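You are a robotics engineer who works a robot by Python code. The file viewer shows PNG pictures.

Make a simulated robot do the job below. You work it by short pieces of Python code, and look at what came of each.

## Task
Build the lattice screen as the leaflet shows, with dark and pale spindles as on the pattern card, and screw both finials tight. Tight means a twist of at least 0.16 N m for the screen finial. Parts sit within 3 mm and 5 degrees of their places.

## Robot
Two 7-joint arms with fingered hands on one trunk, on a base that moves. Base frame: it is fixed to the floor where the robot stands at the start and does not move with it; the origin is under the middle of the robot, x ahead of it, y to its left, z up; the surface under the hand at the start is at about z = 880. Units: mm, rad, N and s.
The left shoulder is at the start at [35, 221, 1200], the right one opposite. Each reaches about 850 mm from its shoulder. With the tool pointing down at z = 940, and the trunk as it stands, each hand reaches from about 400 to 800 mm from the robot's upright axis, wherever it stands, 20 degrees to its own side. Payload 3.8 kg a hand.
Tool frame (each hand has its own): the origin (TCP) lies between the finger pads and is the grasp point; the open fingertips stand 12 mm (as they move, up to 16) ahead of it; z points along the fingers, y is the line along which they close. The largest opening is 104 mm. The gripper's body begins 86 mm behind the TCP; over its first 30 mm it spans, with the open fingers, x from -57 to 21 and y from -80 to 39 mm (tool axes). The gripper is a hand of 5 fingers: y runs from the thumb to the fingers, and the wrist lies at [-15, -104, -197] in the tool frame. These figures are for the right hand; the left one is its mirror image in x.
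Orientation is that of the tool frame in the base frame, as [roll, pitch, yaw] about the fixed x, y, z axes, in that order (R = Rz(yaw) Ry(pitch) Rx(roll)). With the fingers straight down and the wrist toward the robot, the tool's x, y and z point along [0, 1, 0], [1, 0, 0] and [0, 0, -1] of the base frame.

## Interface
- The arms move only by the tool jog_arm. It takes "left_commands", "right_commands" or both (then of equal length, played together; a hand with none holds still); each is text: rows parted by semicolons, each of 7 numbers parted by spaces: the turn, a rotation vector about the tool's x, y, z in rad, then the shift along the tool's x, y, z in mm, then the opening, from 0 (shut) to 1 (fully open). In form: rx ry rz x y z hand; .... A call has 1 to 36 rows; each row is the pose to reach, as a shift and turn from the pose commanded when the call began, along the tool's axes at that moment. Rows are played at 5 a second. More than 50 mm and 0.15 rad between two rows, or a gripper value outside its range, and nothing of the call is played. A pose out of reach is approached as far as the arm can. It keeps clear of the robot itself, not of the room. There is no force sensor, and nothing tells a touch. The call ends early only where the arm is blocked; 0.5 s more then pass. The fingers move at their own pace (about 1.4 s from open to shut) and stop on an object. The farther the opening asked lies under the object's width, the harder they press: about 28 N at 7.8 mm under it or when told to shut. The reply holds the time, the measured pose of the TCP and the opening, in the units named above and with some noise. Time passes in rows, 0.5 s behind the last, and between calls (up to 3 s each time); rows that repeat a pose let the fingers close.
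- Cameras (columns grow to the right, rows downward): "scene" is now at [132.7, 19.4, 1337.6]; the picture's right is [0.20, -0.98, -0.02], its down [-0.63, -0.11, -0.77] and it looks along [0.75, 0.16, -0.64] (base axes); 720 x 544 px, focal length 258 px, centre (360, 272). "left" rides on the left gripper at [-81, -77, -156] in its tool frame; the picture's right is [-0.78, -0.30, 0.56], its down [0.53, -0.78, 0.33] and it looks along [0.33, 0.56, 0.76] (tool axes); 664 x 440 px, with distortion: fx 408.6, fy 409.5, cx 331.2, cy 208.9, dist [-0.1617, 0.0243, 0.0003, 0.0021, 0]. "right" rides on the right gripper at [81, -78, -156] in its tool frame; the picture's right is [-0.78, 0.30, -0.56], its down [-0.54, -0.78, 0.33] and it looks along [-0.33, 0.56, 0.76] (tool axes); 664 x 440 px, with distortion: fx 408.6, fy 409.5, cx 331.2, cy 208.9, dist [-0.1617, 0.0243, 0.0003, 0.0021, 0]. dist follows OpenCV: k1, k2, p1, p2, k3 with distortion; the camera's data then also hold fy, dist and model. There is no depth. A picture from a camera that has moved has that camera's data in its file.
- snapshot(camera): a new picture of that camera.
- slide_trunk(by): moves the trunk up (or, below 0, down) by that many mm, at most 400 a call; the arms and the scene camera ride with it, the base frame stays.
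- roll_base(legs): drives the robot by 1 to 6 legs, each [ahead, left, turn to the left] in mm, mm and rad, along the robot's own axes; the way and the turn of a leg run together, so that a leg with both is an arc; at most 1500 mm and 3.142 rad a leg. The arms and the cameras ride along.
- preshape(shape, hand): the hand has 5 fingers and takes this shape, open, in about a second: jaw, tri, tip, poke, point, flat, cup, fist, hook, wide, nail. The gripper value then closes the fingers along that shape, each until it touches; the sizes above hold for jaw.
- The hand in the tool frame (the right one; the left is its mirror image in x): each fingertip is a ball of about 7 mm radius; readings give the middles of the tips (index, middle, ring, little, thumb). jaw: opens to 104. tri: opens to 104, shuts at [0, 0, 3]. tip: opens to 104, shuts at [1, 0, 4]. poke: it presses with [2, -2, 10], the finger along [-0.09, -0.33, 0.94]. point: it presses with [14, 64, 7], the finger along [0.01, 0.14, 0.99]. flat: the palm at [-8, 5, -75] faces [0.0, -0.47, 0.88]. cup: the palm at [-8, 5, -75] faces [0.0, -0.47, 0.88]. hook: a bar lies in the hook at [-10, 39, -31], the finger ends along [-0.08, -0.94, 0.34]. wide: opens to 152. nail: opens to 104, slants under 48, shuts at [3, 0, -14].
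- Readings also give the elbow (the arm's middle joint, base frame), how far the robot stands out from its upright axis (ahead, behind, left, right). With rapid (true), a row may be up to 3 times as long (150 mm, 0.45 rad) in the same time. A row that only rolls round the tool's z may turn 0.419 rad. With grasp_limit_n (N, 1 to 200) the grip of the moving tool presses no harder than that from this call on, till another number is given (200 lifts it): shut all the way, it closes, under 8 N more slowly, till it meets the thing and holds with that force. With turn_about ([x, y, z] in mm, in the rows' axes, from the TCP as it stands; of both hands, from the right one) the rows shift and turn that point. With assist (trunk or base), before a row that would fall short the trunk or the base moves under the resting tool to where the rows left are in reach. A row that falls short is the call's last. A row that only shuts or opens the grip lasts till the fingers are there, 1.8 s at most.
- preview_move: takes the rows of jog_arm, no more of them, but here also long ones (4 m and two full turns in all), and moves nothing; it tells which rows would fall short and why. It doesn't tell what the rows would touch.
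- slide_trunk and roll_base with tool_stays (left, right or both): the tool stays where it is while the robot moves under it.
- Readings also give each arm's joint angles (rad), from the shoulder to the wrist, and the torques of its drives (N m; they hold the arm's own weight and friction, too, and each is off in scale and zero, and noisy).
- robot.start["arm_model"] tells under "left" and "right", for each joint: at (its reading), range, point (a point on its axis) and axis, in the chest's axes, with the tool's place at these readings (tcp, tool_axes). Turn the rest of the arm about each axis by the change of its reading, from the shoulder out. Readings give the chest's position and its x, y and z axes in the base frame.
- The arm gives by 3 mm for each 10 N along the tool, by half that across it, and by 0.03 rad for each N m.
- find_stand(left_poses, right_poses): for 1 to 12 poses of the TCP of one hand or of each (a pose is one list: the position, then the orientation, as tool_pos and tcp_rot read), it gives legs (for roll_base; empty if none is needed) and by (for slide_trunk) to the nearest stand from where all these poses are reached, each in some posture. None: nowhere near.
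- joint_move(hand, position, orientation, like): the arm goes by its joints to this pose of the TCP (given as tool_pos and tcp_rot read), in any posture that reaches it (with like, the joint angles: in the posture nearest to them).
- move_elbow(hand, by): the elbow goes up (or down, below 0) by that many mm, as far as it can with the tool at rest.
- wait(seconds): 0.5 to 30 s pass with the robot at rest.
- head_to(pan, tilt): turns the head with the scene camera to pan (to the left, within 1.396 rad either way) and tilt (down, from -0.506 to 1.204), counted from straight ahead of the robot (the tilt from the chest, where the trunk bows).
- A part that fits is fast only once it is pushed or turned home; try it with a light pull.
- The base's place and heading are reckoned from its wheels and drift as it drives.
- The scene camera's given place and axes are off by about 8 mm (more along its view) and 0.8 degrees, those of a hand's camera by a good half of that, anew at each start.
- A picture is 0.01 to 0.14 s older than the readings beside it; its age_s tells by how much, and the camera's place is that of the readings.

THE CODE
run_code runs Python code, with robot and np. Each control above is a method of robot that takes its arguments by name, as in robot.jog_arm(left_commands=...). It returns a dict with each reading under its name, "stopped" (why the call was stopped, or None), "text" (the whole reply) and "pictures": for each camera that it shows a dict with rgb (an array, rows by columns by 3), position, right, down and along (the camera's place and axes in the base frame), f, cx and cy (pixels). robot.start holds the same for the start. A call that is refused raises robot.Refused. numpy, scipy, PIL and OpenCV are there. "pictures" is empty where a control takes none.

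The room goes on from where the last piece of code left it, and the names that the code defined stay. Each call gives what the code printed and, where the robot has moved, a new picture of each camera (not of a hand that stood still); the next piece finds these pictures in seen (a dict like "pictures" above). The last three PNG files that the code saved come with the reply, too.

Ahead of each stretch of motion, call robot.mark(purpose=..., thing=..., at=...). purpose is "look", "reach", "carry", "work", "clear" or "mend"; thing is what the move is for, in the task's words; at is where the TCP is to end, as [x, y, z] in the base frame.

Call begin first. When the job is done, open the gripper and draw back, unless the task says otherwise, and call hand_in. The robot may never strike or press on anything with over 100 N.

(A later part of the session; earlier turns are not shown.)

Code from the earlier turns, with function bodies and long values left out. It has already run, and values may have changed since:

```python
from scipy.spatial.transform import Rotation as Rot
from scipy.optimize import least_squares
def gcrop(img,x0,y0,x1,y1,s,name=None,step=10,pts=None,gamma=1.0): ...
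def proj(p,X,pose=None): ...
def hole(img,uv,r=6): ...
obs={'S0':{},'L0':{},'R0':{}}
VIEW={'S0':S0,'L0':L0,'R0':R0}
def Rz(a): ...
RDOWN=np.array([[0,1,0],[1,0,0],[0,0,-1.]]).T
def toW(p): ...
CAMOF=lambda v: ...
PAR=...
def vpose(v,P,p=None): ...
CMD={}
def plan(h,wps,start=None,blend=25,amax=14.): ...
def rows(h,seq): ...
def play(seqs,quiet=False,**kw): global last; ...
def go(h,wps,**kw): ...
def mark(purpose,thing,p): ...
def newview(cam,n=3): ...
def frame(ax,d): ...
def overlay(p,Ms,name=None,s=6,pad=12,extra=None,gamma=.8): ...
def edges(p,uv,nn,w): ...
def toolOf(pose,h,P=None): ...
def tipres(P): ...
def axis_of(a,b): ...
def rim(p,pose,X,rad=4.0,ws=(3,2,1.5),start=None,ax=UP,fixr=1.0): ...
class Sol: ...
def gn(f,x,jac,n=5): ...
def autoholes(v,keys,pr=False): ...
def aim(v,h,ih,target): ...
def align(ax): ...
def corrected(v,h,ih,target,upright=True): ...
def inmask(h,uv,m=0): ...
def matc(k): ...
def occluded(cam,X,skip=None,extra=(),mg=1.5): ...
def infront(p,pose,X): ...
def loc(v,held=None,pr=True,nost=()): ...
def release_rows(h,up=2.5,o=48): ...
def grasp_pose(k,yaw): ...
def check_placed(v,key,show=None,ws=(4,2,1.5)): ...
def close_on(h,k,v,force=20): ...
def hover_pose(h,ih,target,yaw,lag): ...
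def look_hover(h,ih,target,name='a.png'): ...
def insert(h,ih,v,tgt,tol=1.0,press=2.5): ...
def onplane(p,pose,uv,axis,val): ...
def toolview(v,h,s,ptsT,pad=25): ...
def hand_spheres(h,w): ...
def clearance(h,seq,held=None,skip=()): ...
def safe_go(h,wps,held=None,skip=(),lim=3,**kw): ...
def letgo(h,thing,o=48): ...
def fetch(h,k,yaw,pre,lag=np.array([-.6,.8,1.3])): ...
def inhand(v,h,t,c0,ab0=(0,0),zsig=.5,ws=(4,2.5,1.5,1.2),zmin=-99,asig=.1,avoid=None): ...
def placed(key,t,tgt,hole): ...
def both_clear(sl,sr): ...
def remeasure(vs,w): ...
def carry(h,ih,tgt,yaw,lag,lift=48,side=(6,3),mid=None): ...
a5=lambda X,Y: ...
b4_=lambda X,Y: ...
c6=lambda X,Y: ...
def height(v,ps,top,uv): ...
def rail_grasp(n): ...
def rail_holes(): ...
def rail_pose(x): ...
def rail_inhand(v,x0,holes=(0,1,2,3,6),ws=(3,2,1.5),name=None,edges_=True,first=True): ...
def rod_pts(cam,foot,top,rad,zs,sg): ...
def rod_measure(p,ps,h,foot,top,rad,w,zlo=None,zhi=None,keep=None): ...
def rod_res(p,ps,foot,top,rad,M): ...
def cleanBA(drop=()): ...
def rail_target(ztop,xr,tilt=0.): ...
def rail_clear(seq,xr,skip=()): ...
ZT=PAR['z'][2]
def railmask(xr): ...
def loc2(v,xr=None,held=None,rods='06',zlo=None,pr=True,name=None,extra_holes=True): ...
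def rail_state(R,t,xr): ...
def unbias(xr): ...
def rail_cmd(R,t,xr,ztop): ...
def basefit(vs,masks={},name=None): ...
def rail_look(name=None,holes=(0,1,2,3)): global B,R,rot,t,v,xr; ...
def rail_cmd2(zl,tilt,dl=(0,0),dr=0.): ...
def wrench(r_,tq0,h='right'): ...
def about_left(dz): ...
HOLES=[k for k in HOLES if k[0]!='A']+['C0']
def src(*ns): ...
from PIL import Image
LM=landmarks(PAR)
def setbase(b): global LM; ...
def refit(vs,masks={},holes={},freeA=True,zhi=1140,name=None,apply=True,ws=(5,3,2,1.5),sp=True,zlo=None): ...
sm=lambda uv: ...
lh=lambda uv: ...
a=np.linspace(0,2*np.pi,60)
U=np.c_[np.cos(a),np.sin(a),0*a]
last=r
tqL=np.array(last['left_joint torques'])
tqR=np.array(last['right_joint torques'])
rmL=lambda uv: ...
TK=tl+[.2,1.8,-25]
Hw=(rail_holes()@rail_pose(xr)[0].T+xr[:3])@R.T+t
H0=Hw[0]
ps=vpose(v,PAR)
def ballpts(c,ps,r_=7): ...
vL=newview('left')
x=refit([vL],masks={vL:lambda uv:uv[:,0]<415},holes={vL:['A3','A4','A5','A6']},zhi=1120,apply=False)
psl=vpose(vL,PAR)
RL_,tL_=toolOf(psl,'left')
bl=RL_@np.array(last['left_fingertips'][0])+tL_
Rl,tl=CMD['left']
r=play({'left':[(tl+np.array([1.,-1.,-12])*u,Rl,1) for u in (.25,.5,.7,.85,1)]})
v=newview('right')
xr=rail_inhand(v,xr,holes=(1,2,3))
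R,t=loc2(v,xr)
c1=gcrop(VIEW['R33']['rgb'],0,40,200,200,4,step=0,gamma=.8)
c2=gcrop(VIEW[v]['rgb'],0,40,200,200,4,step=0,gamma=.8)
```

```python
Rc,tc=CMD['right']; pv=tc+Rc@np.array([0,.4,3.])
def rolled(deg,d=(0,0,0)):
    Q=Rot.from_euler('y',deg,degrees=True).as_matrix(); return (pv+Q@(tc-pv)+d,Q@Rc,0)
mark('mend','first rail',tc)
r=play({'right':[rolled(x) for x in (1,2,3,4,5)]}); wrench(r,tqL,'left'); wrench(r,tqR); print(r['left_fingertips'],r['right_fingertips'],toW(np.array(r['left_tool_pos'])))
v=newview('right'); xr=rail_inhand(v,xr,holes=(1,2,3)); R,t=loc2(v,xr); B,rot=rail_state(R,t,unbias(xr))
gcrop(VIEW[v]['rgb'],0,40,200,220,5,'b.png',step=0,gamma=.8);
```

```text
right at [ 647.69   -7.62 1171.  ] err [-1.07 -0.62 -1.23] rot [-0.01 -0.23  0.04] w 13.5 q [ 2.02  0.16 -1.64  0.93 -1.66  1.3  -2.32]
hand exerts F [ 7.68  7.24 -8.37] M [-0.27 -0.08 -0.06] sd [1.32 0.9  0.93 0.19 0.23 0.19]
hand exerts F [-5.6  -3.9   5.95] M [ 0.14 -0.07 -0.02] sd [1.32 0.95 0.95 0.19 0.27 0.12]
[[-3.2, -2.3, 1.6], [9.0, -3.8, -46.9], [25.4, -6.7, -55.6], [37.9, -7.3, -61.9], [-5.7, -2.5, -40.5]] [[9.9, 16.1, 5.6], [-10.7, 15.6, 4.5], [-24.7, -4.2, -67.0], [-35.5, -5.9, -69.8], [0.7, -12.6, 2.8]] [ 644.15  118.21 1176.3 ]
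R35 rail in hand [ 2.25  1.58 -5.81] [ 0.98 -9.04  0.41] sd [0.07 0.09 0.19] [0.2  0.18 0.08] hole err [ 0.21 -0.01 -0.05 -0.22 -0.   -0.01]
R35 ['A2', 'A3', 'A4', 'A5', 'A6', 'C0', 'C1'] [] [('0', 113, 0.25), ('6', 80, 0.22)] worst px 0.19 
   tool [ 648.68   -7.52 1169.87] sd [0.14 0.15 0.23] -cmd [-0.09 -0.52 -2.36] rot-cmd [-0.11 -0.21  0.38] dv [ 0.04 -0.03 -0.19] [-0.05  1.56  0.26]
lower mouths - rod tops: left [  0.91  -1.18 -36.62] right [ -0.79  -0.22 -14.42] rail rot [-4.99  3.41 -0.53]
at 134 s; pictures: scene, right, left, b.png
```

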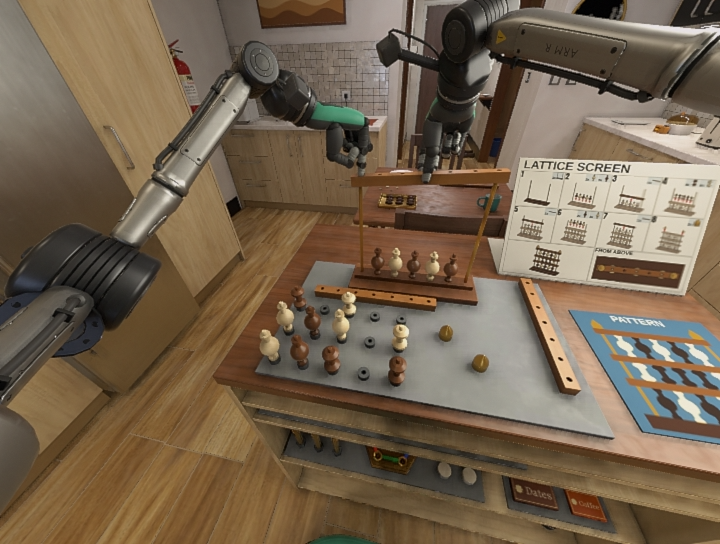

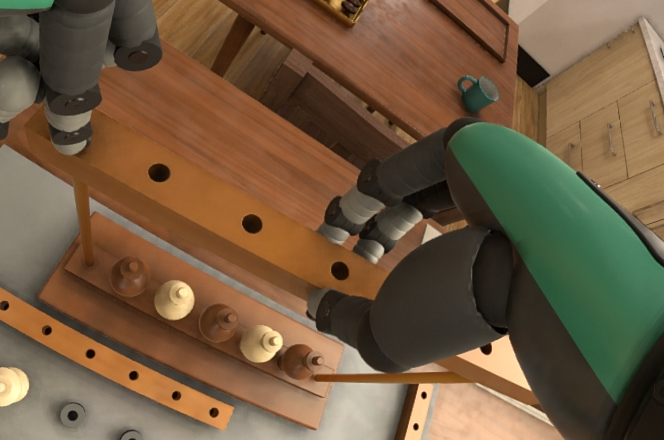

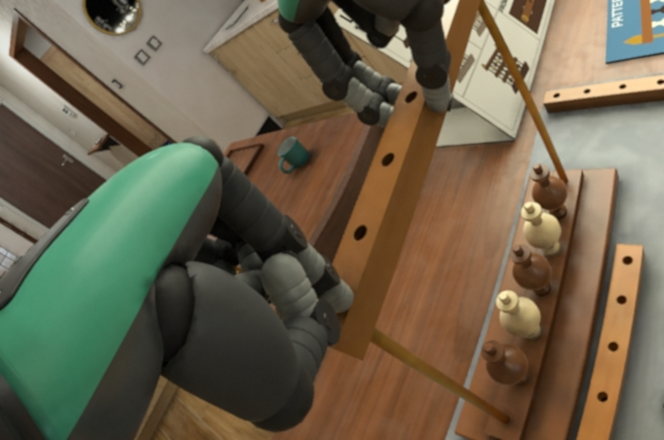

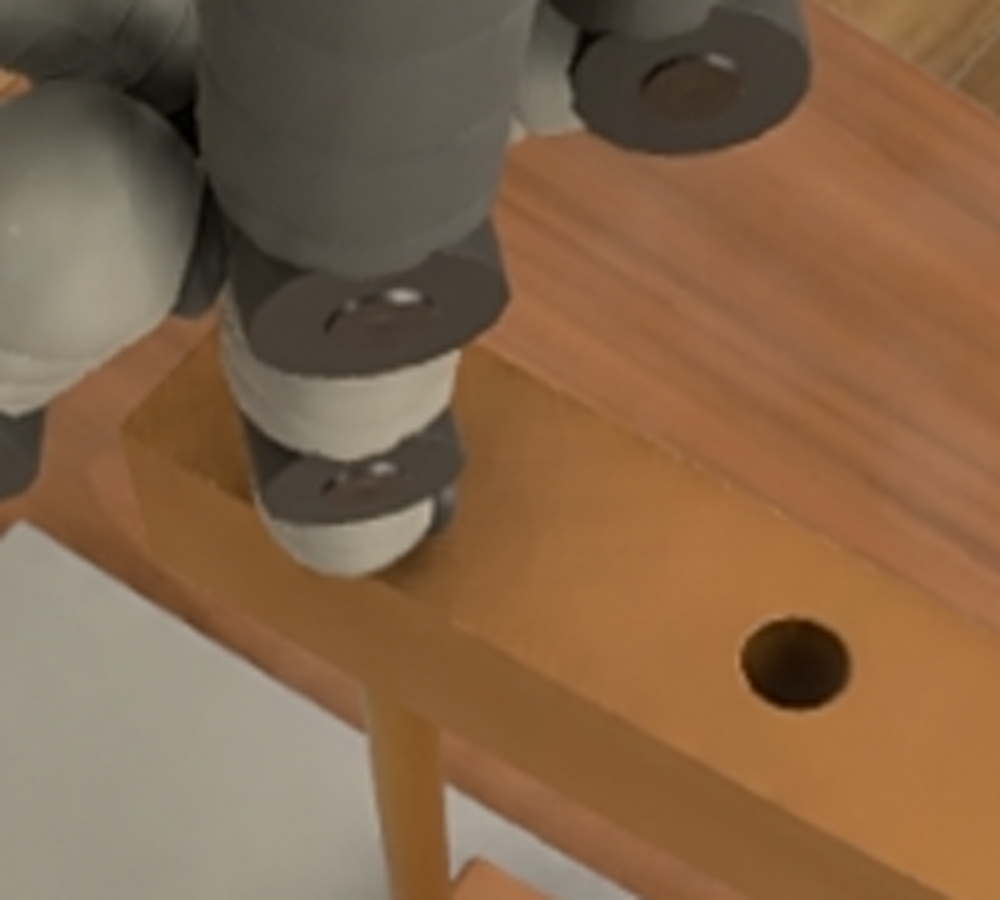

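```python
Rl,tl=CMD['left']
mark('clear','first rail',tl+[-10,10,55])
r=go('left',[(tl+[0,0,34],None,None,10),(tl+[-10,10,55],None,None,20)]); wrench(r,tqL,'left'); wrench(r,tqR); print(r['right_fingertips'])
v=newview('right'); xr=rail_inhand(v,xr,holes=(1,2,3),name='a.png'); R,t=loc2(v,xr); B,rot=rail_state(R,t,unbias(xr))
sv=newview('scene',6); gcrop(VIEW[sv]['rgb'],340,150,530,210,9,'b.png',step=0,gamma=.8);
```

```text
left at [ 637.99  133.43 1223.7 ] err [-1.35  0.83 -0.36] rot [-0.05  0.25  0.02] w 0.0 q [ 1.53  0.53 -0.69  1.2   1.43 -1.38 -0.34]
hand exerts F [ 1.27  0.21 -0.08] M [-0.04  0.11  0.01] sd [1.26 0.88 1.   0.19 0.23 0.18]
hand exerts F [-0.01 -2.41  4.71] M [0.06 0.11 0.05] sd [1.32 0.95 0.95 0.19 0.27 0.12]
[[9.6, 15.4, 3.7], [-9.3, 15.2, 3.7], [-24.7, -4.2, -67.0], [-35.5, -5.9, -69.8], [1.0, -14.5, 2.2]]
R36 rail in hand [ 3.15 -0.28 -6.1 ] [ 0.56 -8.37 -0.18] sd [0.06 0.08 0.17] [0.2  0.12 0.05] hole err [ 0.08 -0.02  0.06 -0.1  -0.04 -0.15]
R36 ['A2', 'A3', 'A4', 'A5', 'A6', 'C0', 'C1'] [] [('0', 111, 0.22), ('6', 79, 0.26)] worst px 0.15 
   tool [ 650.31   -8.1  1169.04] sd [0.14 0.15 0.23] -cmd [ 1.55 -1.1  -3.2 ] rot-cmd [-0.26  0.08  0.02] dv [-0.05 -0.15 -0.23] [-0.95  1.03  0.14]
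lower mouths - rod tops: left [  0.38  -0.58 -35.79] right [ -0.49   0.17 -16.09] rail rot [-4.44  3.28 -0.32]
at 136 s; pictures: scene, left, a.png, b.png
```

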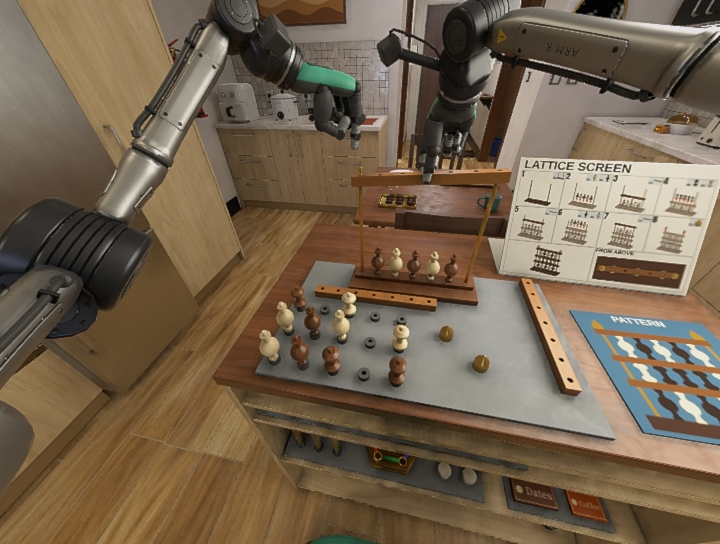

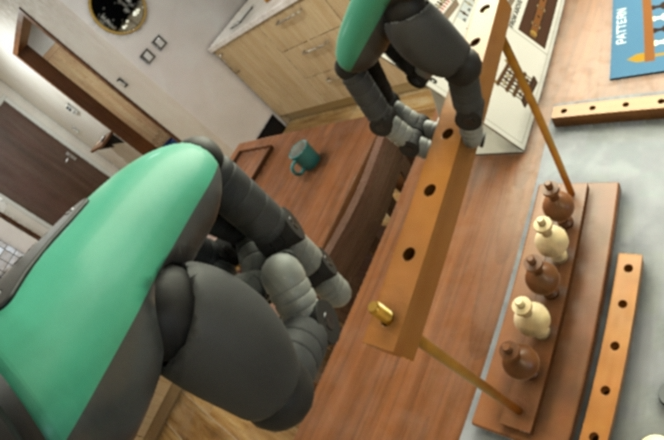

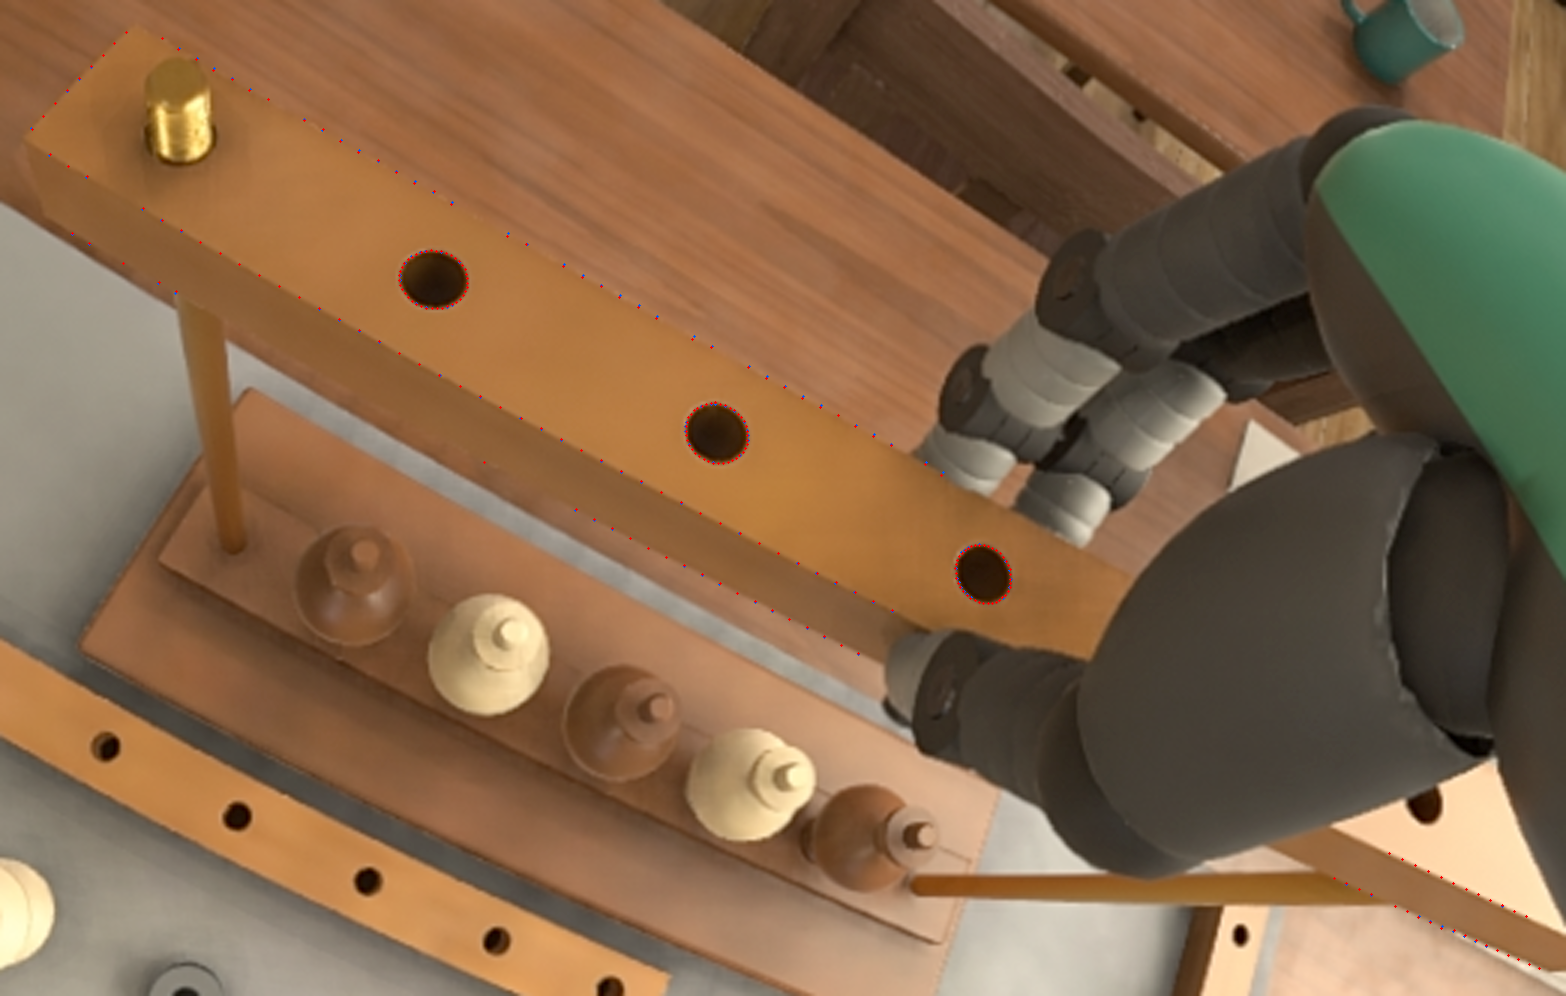

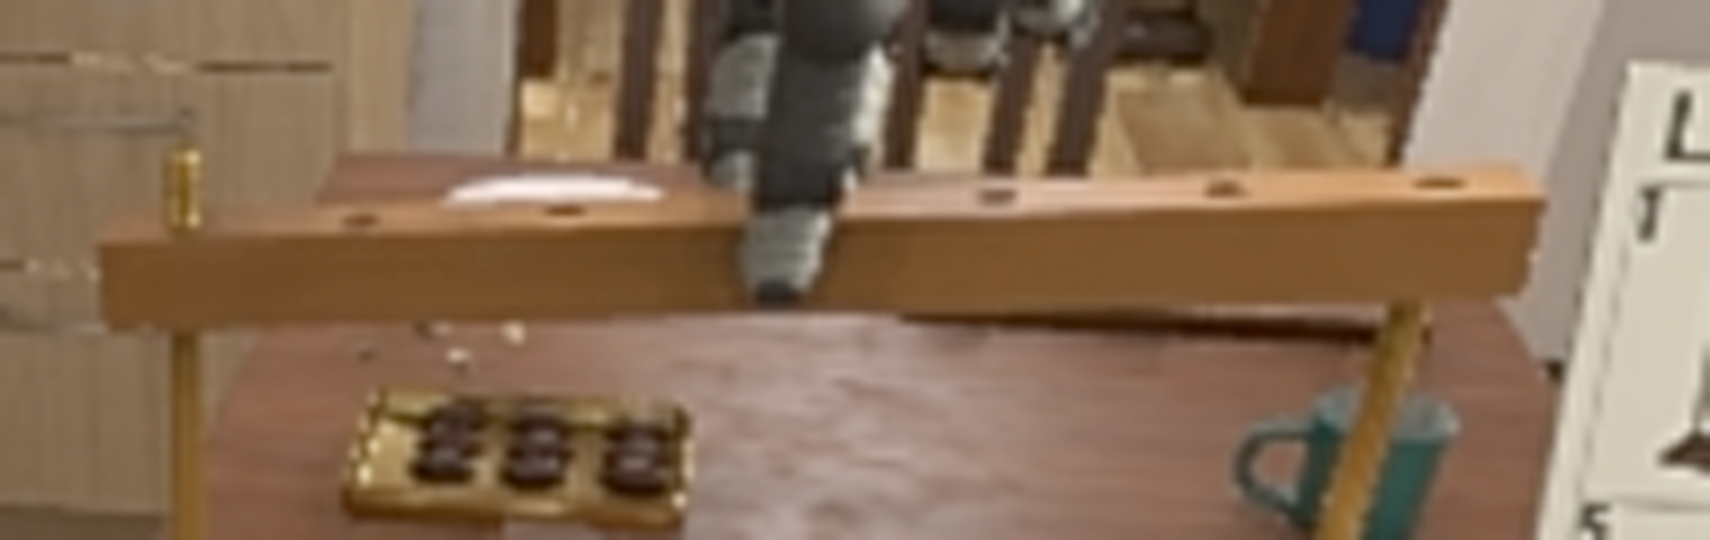

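```python
tn,Rn=rail_target(ZT-38+20,unbias(xr)); Rc,tc=CMD['right']; print(tn,tc,np.degrees(Rot.from_matrix(Rn@Rc.T).as_rotvec()))
LAGR=np.array([-.3,-.7,-.8])
mark('mend','first rail',tn)
seq=plan('right',[(tn-LAGR,Rn,0,6)]); print(len(seq))
r=play({'right':seq}); wrench(r,tqR); print(r['right_fingertips'])
rail_look('a.png',holes=(1,2,3))
```

```text
[ 649.6    -8.94 1156.88] [ 648.76   -7.   1172.23] [ 4.18 -3.2   0.34]
6
right at [ 650.81   -9.24 1167.4 ] err [ 0.92 -1.01  9.72] rot [ 0.17 -0.34 -0.05] w 14.0 q [ 2.    0.26 -1.63  1.07 -1.7   1.21 -2.23]
hand exerts F [  3.94  -0.62 -17.71] M [ 0.13 -0.02  0.24] sd [1.35 0.98 0.9  0.19 0.26 0.13]
[[9.5, 13.7, 3.3], [-8.2, 13.5, 2.8], [-24.7, -4.2, -67.0], [-35.5, -5.9, -69.8], [0.1, -14.6, 3.0]]
R37 rail in hand [ 3.71 -0.76 -9.37] [  2.75 -12.86   0.25] sd [0.07 0.09 0.19] [0.19 0.12 0.06] hole err [ 0.1  -0.03  0.12 -0.1  -0.07 -0.22]
R37 ['A1', 'A2', 'A3', 'A4', 'A5', 'C0'] ['r0c2'] [('0', 118, 0.21), ('6', 133, 0.17)] worst px 0.26 
   tool [ 650.89   -7.83 1165.93] sd [0.1  0.14 0.2 ] -cmd [0.99 0.41 8.25] rot-cmd [ 0.12 -0.33  0.07] dv [-0.05 -0.05 -0.19] [-0.37 -0.11 -0.12]
lower mouths - rod tops: left [  0.43  -0.74 -35.33] right [ -0.24   0.01 -15.81] rail rot [-4.39  1.85 -0.22]
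at 138 s; pictures: scene, right, a.png
```

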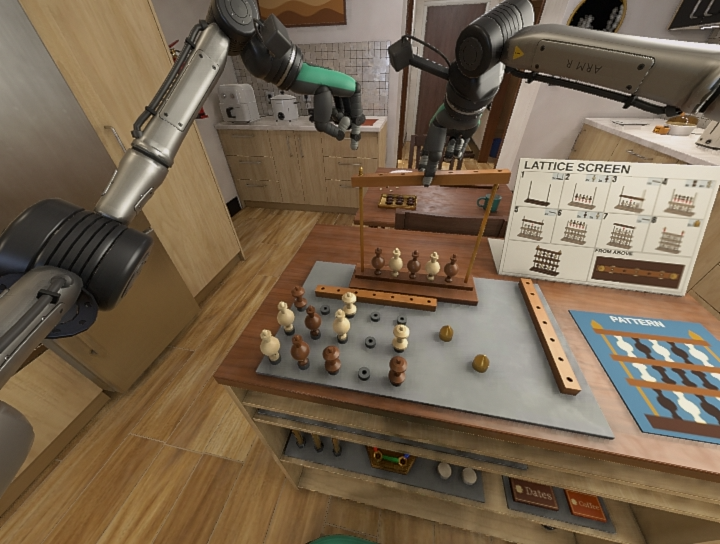

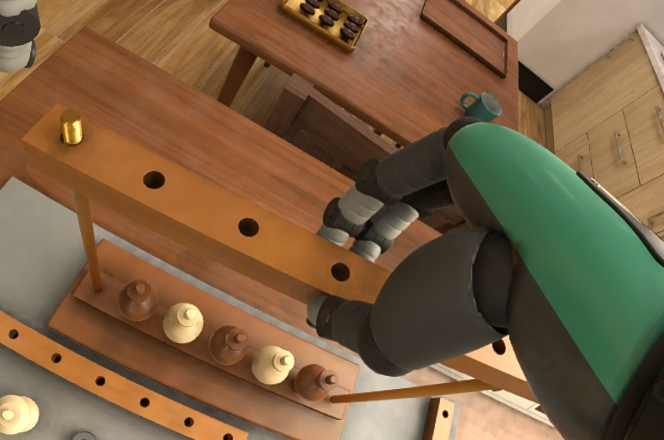

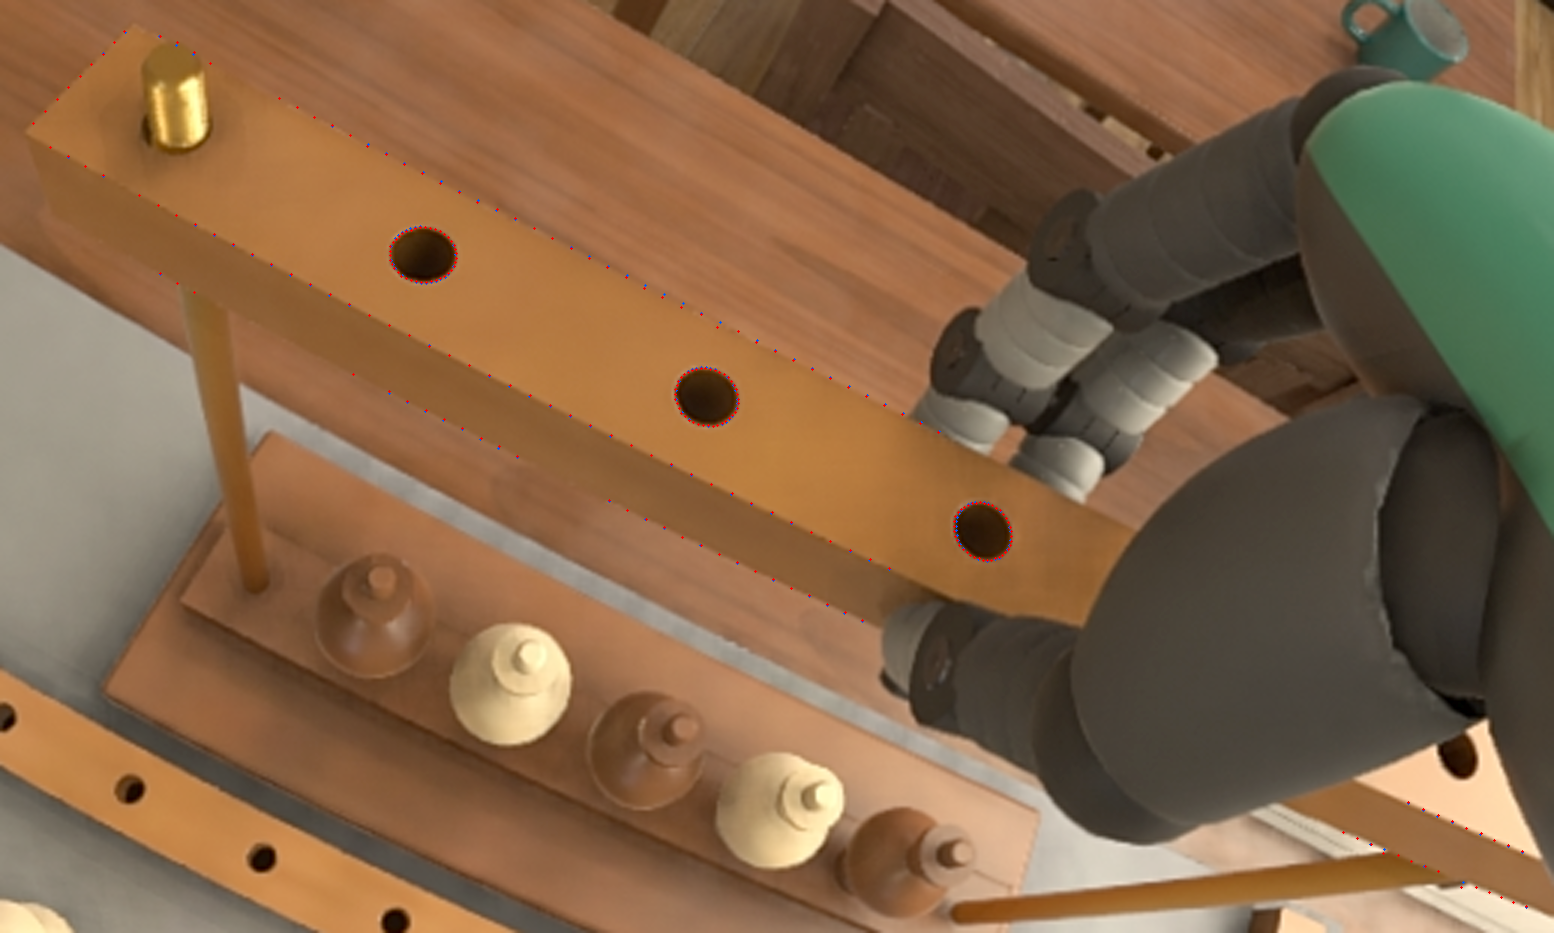

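```python
def rail_world(vs,x0,holes,masks={},name=None,ws=(3,2,1.5)):
    """rail pose in W (origin middle of top, x to the left, z down) from holes and long edges in several located views"""
    x=np.array(x0,float); Hs=rail_holes(); ob={}; R0=Rz(PAR['b'][2]+np.pi/2)@RDOWN
    pose=lambda x:(Rot.from_rotvec(x[3:]).as_matrix()@R0,x[:3])
    PS={v:vpose(v,PAR) for v in vs}; MM={v:[] for v in vs}
    for v in vs:
        for i in holes.get(v,()):
            R,t=pose(x); X=R@Hs[i]+t; p=VIEW[v]; uv=proj(p,X,PS[v])[0]; rp=4.5*p['f']/np.linalg.norm(X-PS[v][1])
            c=hole(p['rgb'],uv,int(round(rp+3)))[0]; c,rad,e,M=rim(p,PS[v],X,rad=4.72 if i in(0,6) else 4.38,start=c,ws=(2,1.5,1.2),ax=R[:,2],fixr=5); ob[v,i]=c; MM[v].append(M)
    xs_=np.arange(-141,142,3.); n=len(xs_); E0=np.r_[np.c_[xs_,[-12]*n,[0]*n],np.c_[xs_,[12]*n,[0]*n],np.c_[xs_,[-12]*n,[20]*n]]
    for w in (0,)+tuple(ws):
        Es={}
        for v in vs:
            if not w: break
            R,t=pose(x); p=VIEW[v]; X=E0@R.T+t; X=X; k0=infront(p,PS[v],X); uv=proj(p,X[k0],PS[v]); tg=proj(p,X[k0]+.1*R[:,0],PS[v])-uv; nn=np.c_[tg[:,1],-tg[:,0]]; nn/=np.linalg.norm(nn,axis=1,keepdims=True)
            off,g=edges(p,uv,nn,w*(.5 if v[0]=='S' else 1)); k=(g>1.5)&(abs(E0[k0][:,0])>28)
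            if v[0]!='S': k&=~inmask(CAMOF(v),uv)
            if v in masks: k&=~masks[v](uv)
            Es[v]=(E0[k0][k],(uv+nn*off[:,None])[k],nn[k],uv[k])
        def f(y):
            R,t=pose(y); r=[(proj(VIEW[v],R@Hs[i]+t,PS[v])[0]-c)/.2 for (v,i),c in ob.items()]+[(y-x0)/np.r_[4,4,4,.05,.05,.05]]
            for v,(E,m,nn,_) in Es.items():
                e=((proj(VIEW[v],E@R.T+t,PS[v])-m)*nn).sum(1); r.append(np.sign(e)*np.sqrt(np.log1p((e/.4)**2))*.7)
            return np.concatenate(r)
        s=least_squares(f,x,x_scale=np.r_[1,1,1,.01,.01,.01],loss='soft_l1',f_scale=3); x=s.x
    R,t=pose(x); Bm=(Hs[[0,6]]+[0,0,20])@R.T+t; sd=np.sqrt(np.diag(np.linalg.inv(s.jac.T@s.jac)))
    print(vs,'rail top',t,'rot',np.degrees(x[3:]),'sd',sd[:3],np.degrees(sd[3:]),'\n   mouths: left',Bm[0]-LM['t0'],'right',Bm[1]-LM['t6'],'hole px',(s.fun[:2*len(ob)]*.2).round(1))
    if name:
        for v,n_ in zip(vs,name): overlay(VIEW[v],MM[v]+[dict(uv=Es[v][3],m=Es[v][1])],n_,8 if v[0]=='S' else 3,pad=10)
    return x
def railW(R,t,xr):
    Rt,tt=rail_pose(xr); return np.r_[R@tt+t,Rot.from_matrix(R@Rt@(Rz(PAR['b'][2]+np.pi/2)@RDOWN).T).as_rotvec()]
vL=newview('left',4); sv=newview('scene',6)
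x=refit([vL,v,sv],masks={vL:lambda uv:uv[:,0]<430,v:railmask(xr),sv:lambda uv:uv[:,1]<200},holes={vL:['A3','A4','A5','A6'],sv:['A0','A1','A3','A4','A5','A6']+['C%d'%i for i in range(7)]},zhi=1120)
R,t=toolOf(vpose(v,PAR),'right'); xw=railW(R,t,xr)
rail_world([v],xw,{v:(1,2,3)}); rail_world([vL],xw,{vL:(1,2,3)}); rail_world([sv],xw,{})
xw=rail_world([vL,sv,v],xw,{v:(1,2,3),vL:(1,2,3)},name=('a.png','b.png'))
```

```text
base [650.04  -6.57] -89.88 change [0.76 0.14] -0.37 sd [0.17 0.22] 0.05 | A [579.07  79.74] -90.09
   L29 [ 0.03 -0.03  0.05] [ 0.24 -0.34  0.54] [('0', 121, 0.22), ('6', 128, 0.1)]
   R37 [-0.02  0.05  0.03] [-0.1  -0.1   0.24] [('0', 118, 0.16), ('6', 128, 0.12)]
   S14 [-0.01  0.11 -0.12] [-0.25  0.35  1.88] [('0', 125, 0.21), ('6', 129, 0.19)]
['R37'] rail top [ 650.58   -5.99 1175.39] rot [-4.26  2.32  0.01] sd [0.16 0.09 0.35] [0.34 0.24 0.16] 
   mouths: left [ -0.47  -1.26 -35.4 ] right [ -0.06  -0.56 -16.43] hole px [ 0.2 -0.   0.1 -0.1 -0.1 -0.3]
['L29'] rail top [ 651.44   -7.06 1174.12] rot [-5.4   2.47 -0.81] sd [0.28 0.3  0.36] [0.29 0.23 0.22] 
   mouths: left [  2.07  -2.94 -39.2 ] right [ -1.01  -1.79 -15.09] hole px [ 0.2 -0.1  0.1  0.1 -0.2 -0. ]
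['S14'] rail top [ 654.91   -6.21 1172.67] rot [-4.47  2.65  0.16] sd [3.05 3.99 1.07] [0.6 0.5 1.9] 
   mouths: left [  3.37  -1.59 -38.57] right [  4.53  -0.81 -18.67] hole px []
['L29', 'S14', 'R37'] rail top [ 650.93   -6.11 1174.65] rot [-4.33  2.24 -0.03] sd [0.06 0.06 0.09] [0.06 0.15 0.04] 
   mouths: left [ -0.01  -1.42 -36.3 ] right [  0.23  -0.69 -17.  ] hole px [-0.1  0.  -0.   0.2 -0.3  0.4  0.8  0.4  0.2  0.  -0.4 -0.3]
at 138 s; pictures: a.png, b.png
```

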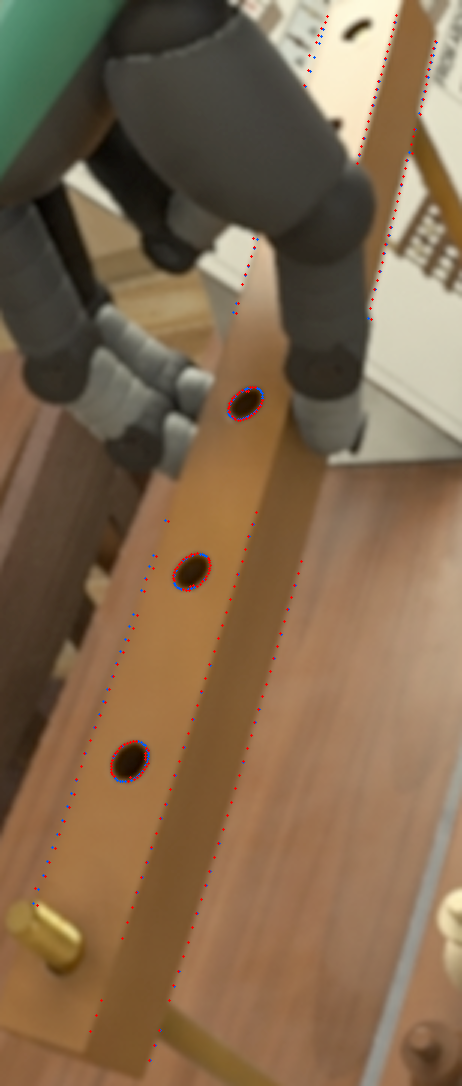

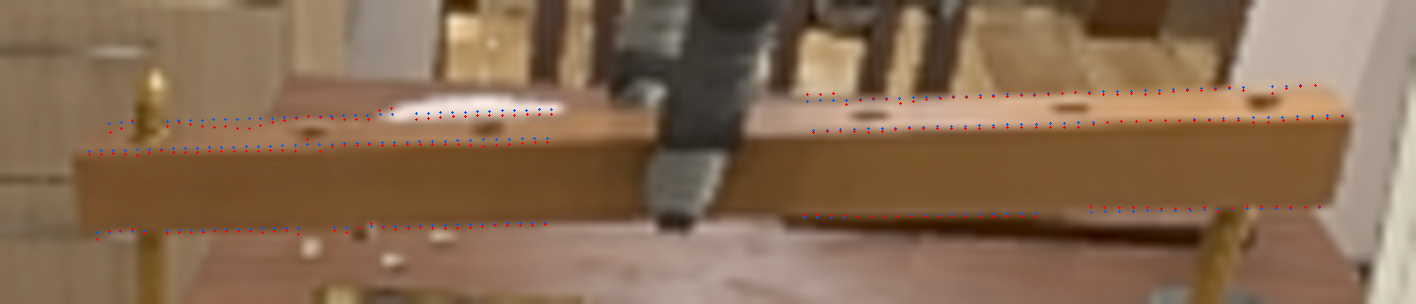

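```python
def rail_frame(xw): return Rot.from_rotvec(xw[3:]).as_matrix()@Rz(PAR['b'][2]+np.pi/2)@RDOWN,xw[:3]
Rr,tr=rail_frame(xw); tr=tr+[0,0,.5]; SG=-50.
gp=tr+Rr@np.array([SG,-1.2,6.0])-LAGR; Rc,tc=CMD['right']; print(gp)
mark('mend','first rail',gp)
r=play({'right':[(tc+[0,0,4],Rc,0),(tc+[0,0,8],Rc,0),(tc+[0,0,8],Rc,42/104)]},quiet=True,grasp_limit_n=200)
r=go('right',[(gp,Rr,40,22)]); tqR=np.array(r['right_joint torques']); print(r['right_fingertips'])
v=newview('right'); xr=rail_inhand(v,np.array([-SG,1.2,-6,0,0,0.]),holes=(1,2,3,4),name='a.png'); R,t=loc2(v,xr); B,rot=rail_state(R,t,unbias(xr))
```

```text
[ 649.95  -55.72 1173.79]
right at [ 648.81  -54.64 1174.6 ] err [-1.14  1.08  0.81] rot [0.03 0.01 0.03] w 42.1 q [ 2.05  0.22 -1.68  0.99 -1.7   1.36 -2.39]
[[8.8, 27.5, 3.3], [-9.0, 27.7, 3.9], [-24.8, -6.8, -56.1], [-35.9, -7.4, -60.4], [0.4, -28.3, 2.0]]
R38 rail in hand [50.08  0.35 -6.19] [ 1.05 -0.05  0.19] sd [0.04 0.05 0.09] [0.16 0.1  0.06] hole err [ 0.08  0.02  0.06 -0.06  0.04 -0.16  0.01 -0.15]
R38 ['A4', 'A5', 'A6', 'C0', 'C1'] [] [('0', 25, 0.22), ('6', 78, 0.24)] worst px 7.96 
   tool [ 650.34  -56.3  1172.65] sd [0.22 0.25 0.37] -cmd [ 0.39 -0.58 -1.14] rot-cmd [-0.05 -0.07 -0.  ] dv [-0.1  -0.01 -0.03] [0.87 0.68 1.74]
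lower mouths - rod tops: left [  0.06  -1.25 -36.19] right [ -0.59  -0.48 -16.43] rail rot [-4.43  2.86 -0.25]
at 141 s; pictures: scene, right, a.png
```

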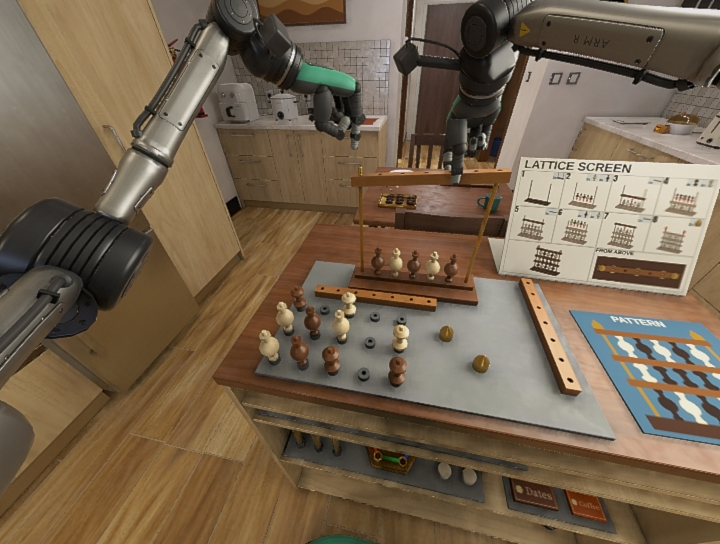

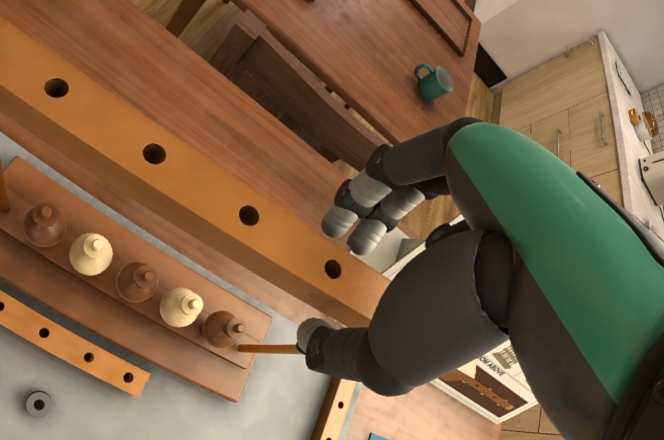

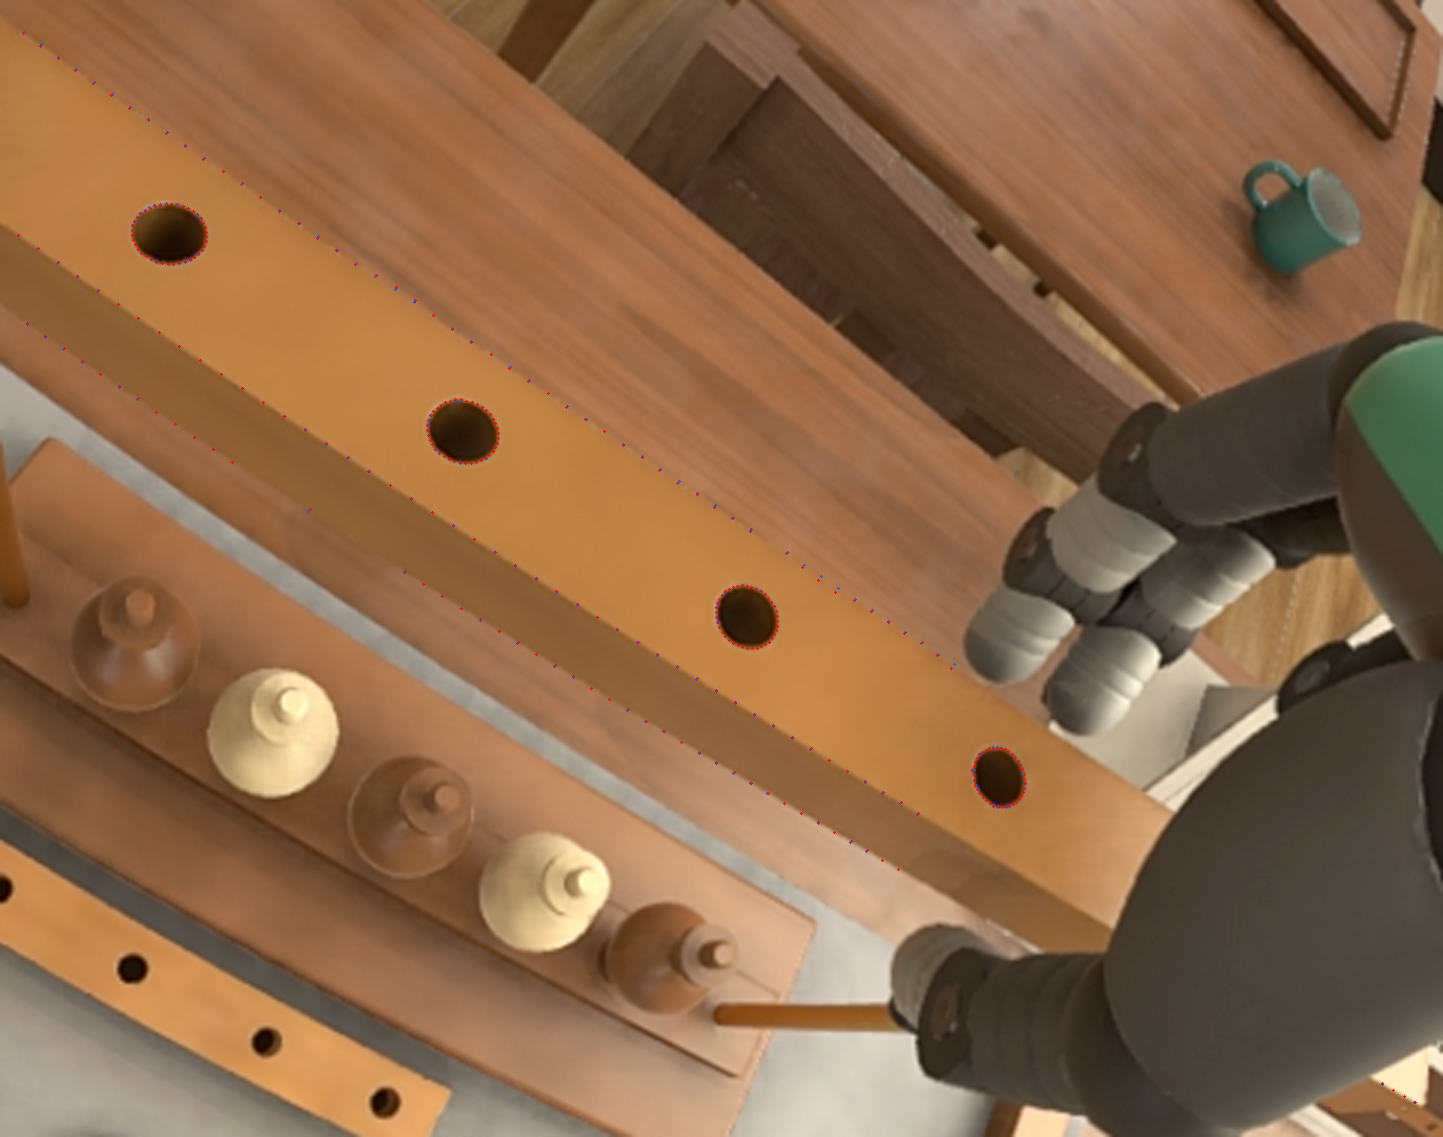

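```python
Rc,tc=CMD['right']; tc=tc+[-.7,0,0]
r=play({'right':[(tc,Rc,34/104),(tc,Rc,0)]},quiet=True); print(r['right_fingertips'],r['right_grip_width'])
pv=tc+Rc@np.array([0,1.,3.5])
r=play({'right':[rolled(a_,(0,0,-d)) for a_,d in ((0,3),(0,6),(-.5,8.5),(-1.5,10.5),(-2.8,12))]}); wrench(r,tqR); print(r['right_fingertips'])
HOLES.remove('C1'); rail_look(holes=(1,2,3,4)); HOLES.append('C1')
```

```text
[[9.1, 17.2, 3.3], [-8.7, 17.1, 1.1], [-25.3, -7.9, -62.4], [-36.0, -7.4, -66.4], [0.6, -14.3, 1.7]] 22.3
right at [ 648.58  -55.52 1171.9 ] err [-0.5   0.2  10.16] rot [ 0.32 -0.62  0.41] w 22.9 q [ 2.06  0.27 -1.7   1.09 -1.75  1.32 -2.32]
hand exerts F [  2.08  -0.31 -18.13] M [-0.02  0.05 -0.01] sd [1.32 0.94 0.92 0.18 0.27 0.14]
[[8.5, 17.8, 2.7], [-10.9, 18.1, 2.1], [-25.5, -5.1, -65.4], [-36.5, -6.1, -70.5], [0.6, -14.3, 1.7]]
R39 rail in hand [49.41  1.24 -7.51] [ 0.96 -0.04 -0.04] sd [0.04 0.05 0.08] [0.15 0.1  0.06] hole err [ 0.1   0.02  0.07 -0.06  0.   -0.19  0.02 -0.13]
R39 ['A4', 'A5', 'A6', 'C0'] [] [('6', 105, 0.11)] worst px 0.09 
   tool [ 649.23  -55.93 1171.49] sd [0.18 0.23 0.32] -cmd [ 0.15 -0.21  9.75] rot-cmd [ 0.17 -0.79  0.36] dv [-0.04  0.03  0.05] [0.53 0.42 0.5 ]
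lower mouths - rod tops: left [ -0.12  -1.33 -35.25] right [  0.69  -0.65 -16.53] rail rot [-4.19 -0.75  0.21]
at 144 s; pictures: scene, right
```

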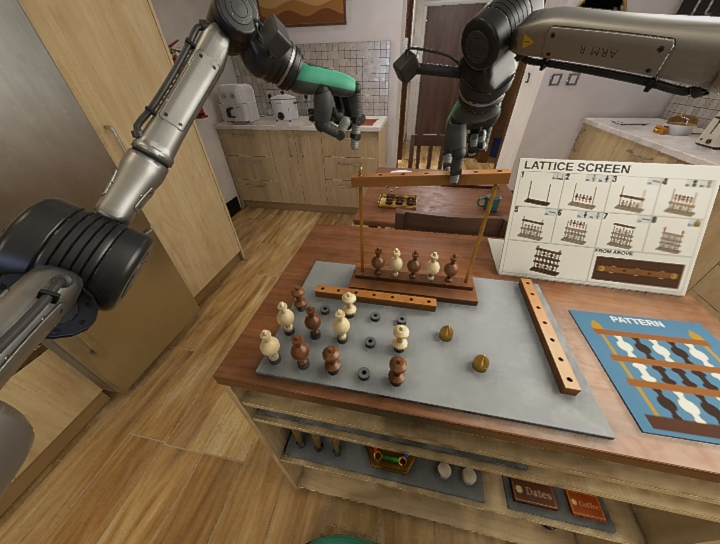

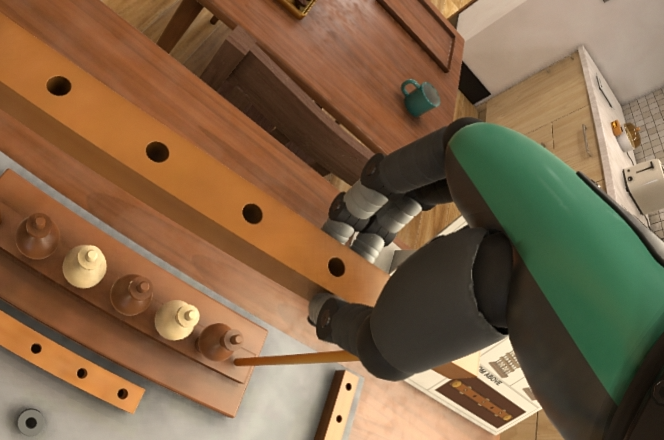

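```python
r=play({'right':[rolled(a_,(0,0,-d)) for a_,d in ((-4.3,13),(-5.8,14),(-7,14.5),(-8,15))]}); wrench(r,tqR); print(r['right_fingertips'])
HOLES.remove('C1'); rail_look(holes=(1,2,3,4)); HOLES.append('C1')
```

```text
right at [ 646.84  -54.21 1171.2 ] err [-1.93  1.52 12.56] rot [ 0.41 -0.45  0.33] w 23.3 q [ 2.07  0.33 -1.72  1.22 -1.83  1.26 -2.22]
hand exerts F [  3.26  -0.3  -20.29] M [ 0.05 -0.08 -0.03] sd [1.34 0.98 0.88 0.18 0.26 0.15]
[[8.5, 17.8, 2.7], [-10.9, 18.1, 2.1], [-25.5, -5.1, -65.4], [-36.5, -6.1, -70.5], [-1.1, -15.1, 0.6]]
R40 rail in hand [49.35  1.95 -8.41] [ 5.64 -0.31 -0.47] sd [0.04 0.05 0.08] [0.17 0.1  0.06] hole err [ 0.1   0.05  0.07 -0.04 -0.03 -0.19  0.04 -0.15]
R40 ['A4', 'A5', 'A6', 'C0'] [] [('6', 117, 0.07)] worst px 0.07 
   tool [ 649.07  -55.96 1170.43] sd [0.17 0.22 0.31] -cmd [ 0.3  -0.24 11.8 ] rot-cmd [ 0.38 -0.46  0.25] dv [0.03 0.05 0.03] [0.29 0.14 1.39]
lower mouths - rod tops: left [  0.32  -1.42 -35.24] right [  0.82  -0.7  -16.19] rail rot [-4.27 -0.92  0.15]
at 146 s; pictures: scene, right
```

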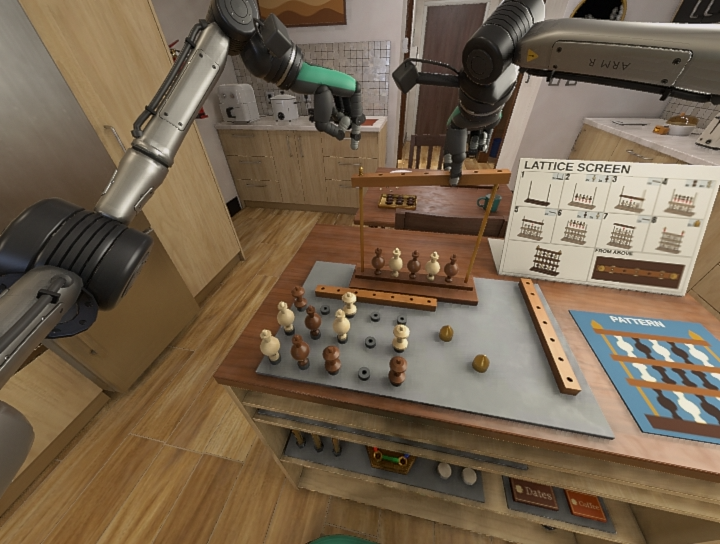

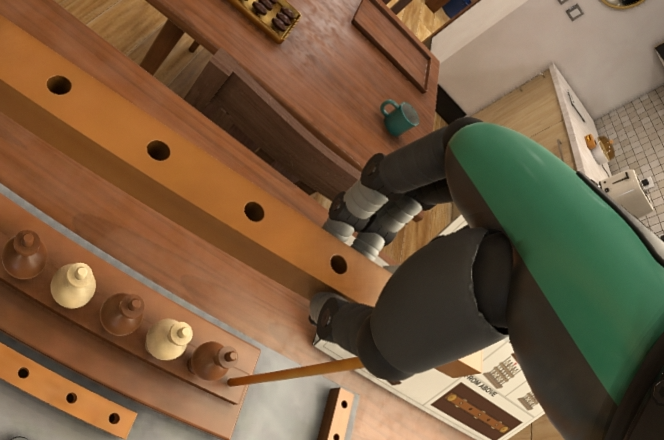

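```python
xw=railW(R,t,xr); xw[4]-=0; Rr,tr=rail_frame(xw); print(tr,np.degrees(xw[3:]))
H6=tr+Rr@rail_holes()[6]; SGL=54.
gl=tr+Rr@np.array([SGL,-1.2,6.0]); ballR=np.array([2.6,.3,3.4]); Rc,tc=CMD['right']; print(gl,H6)
st=(Rc,tc+[0,0,12],46/104)
for yaw in (20,30,40):
    Rk=Rz(np.radians(yaw))@Rot.from_euler('y',-17,degrees=True).as_matrix()@RDOWN; pk=H6+[0,0,5.1]-Rk@ballR
    sr=plan('right',[(tc+[0,0,48],None,None,20),(pk+[0,0,30],Rk,30,30)],start=st,blend=15)
    print(yaw,len(sr),robot.preview_move(right_commands=rows('right',sr))['text'][:300])
    sl=plan('left',[(gl+[0,15,45],Rr,42,25),(gl,None,None,15)],start=(CMD['left'][0],CMD['left'][1],1.)); print(len(sl))
    both_clear([sl[0]]*3+sl,sr); both_clear([(gl-[0,0,8],Rz(PAR['b'][2]+np.pi/2)@RDOWN,.2)],[(pk,Rk,.2)])
print(robot.preview_move(left_commands=rows('left',sl))['text'][:300])
Rl0=Rz(PAR['b'][2]+np.pi/2)@RDOWN
print(robot.preview_move(left_commands=rows('left',sl+[(np.r_[gl[:2],z_],Rl0,0) for z_ in (1150,1100,1050,1003)]))['text'][:300])
```

```text
[ 650.28   -6.14 1175.6 ] [-4.27 -0.57  0.14]
[ 648.92   47.26 1165.59] [ 650.81 -133.71 1185.12]
20 8 every row is in reach
right fingertips at the last pose, as now bent (base frame): [[767.0, -20.0, 1226.0], [779.0, -34.0, 1227.0], [757.0, -73.0, 1284.0], [763.0, -83.0, 1289.0], [749.0, -48.0, 1218.0]]
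17
hands apart [ 72.  75.  87. 112. 126. 140. 148. 141. 126. 111.  96.  83.  71.  61.  53.  46.  42.  37.  34.  34.]
hands apart [24.]
30 10 every row is in reach
right fingertips at the last pose, as now bent (base frame): [[764.0, -19.0, 1226.0], [778.0, -30.0, 1227.0], [764.0, -72.0, 1284.0], [772.0, -82.0, 1289.0], [751.0, -49.0, 1218.0]]
17
hands apart [ 72.  75.  83. 103. 111. 119. 129. 140. 145. 138. 123. 110.  98.  87.  78.  71.  66.  61.  58.  57.]
hands apart [46.]
40 12 right hand would fall short: row 10, 11, 12 (row 10: joint 7 at its end (1 is at the shoulder); short by 7.0 mm and 0.07 rad; another posture of the arm reaches the last pose; with assist the robot looks for a place from which the rows are in reach)
right fingertips at the last pose, as now bent (ba
17
hands apart [ 72.  75.  81.  99. 103. 108. 114. 121. 130. 139. 143. 136. 124. 112. 103.  94.  89.  84.  81.  79.]
hands apart [68.]
every row is in reach
left fingertips at the last pose, as now bent (base frame): [[692.0, 131.0, 1162.0], [682.0, 143.0, 1211.0], [673.0, 157.0, 1218.0], [667.0, 169.0, 1224.0], [688.0, 129.0, 1206.0]]
every row is in reach
left fingertips at the last pose, as now bent (base frame): [[692.0, 131.0, 1000.0], [683.0, 140.0, 1050.0], [675.0, 154.0, 1058.0], [669.0, 164.0, 1065.0], [689.0, 126.0, 1044.0]]
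at 146 s; pictures: scene
```

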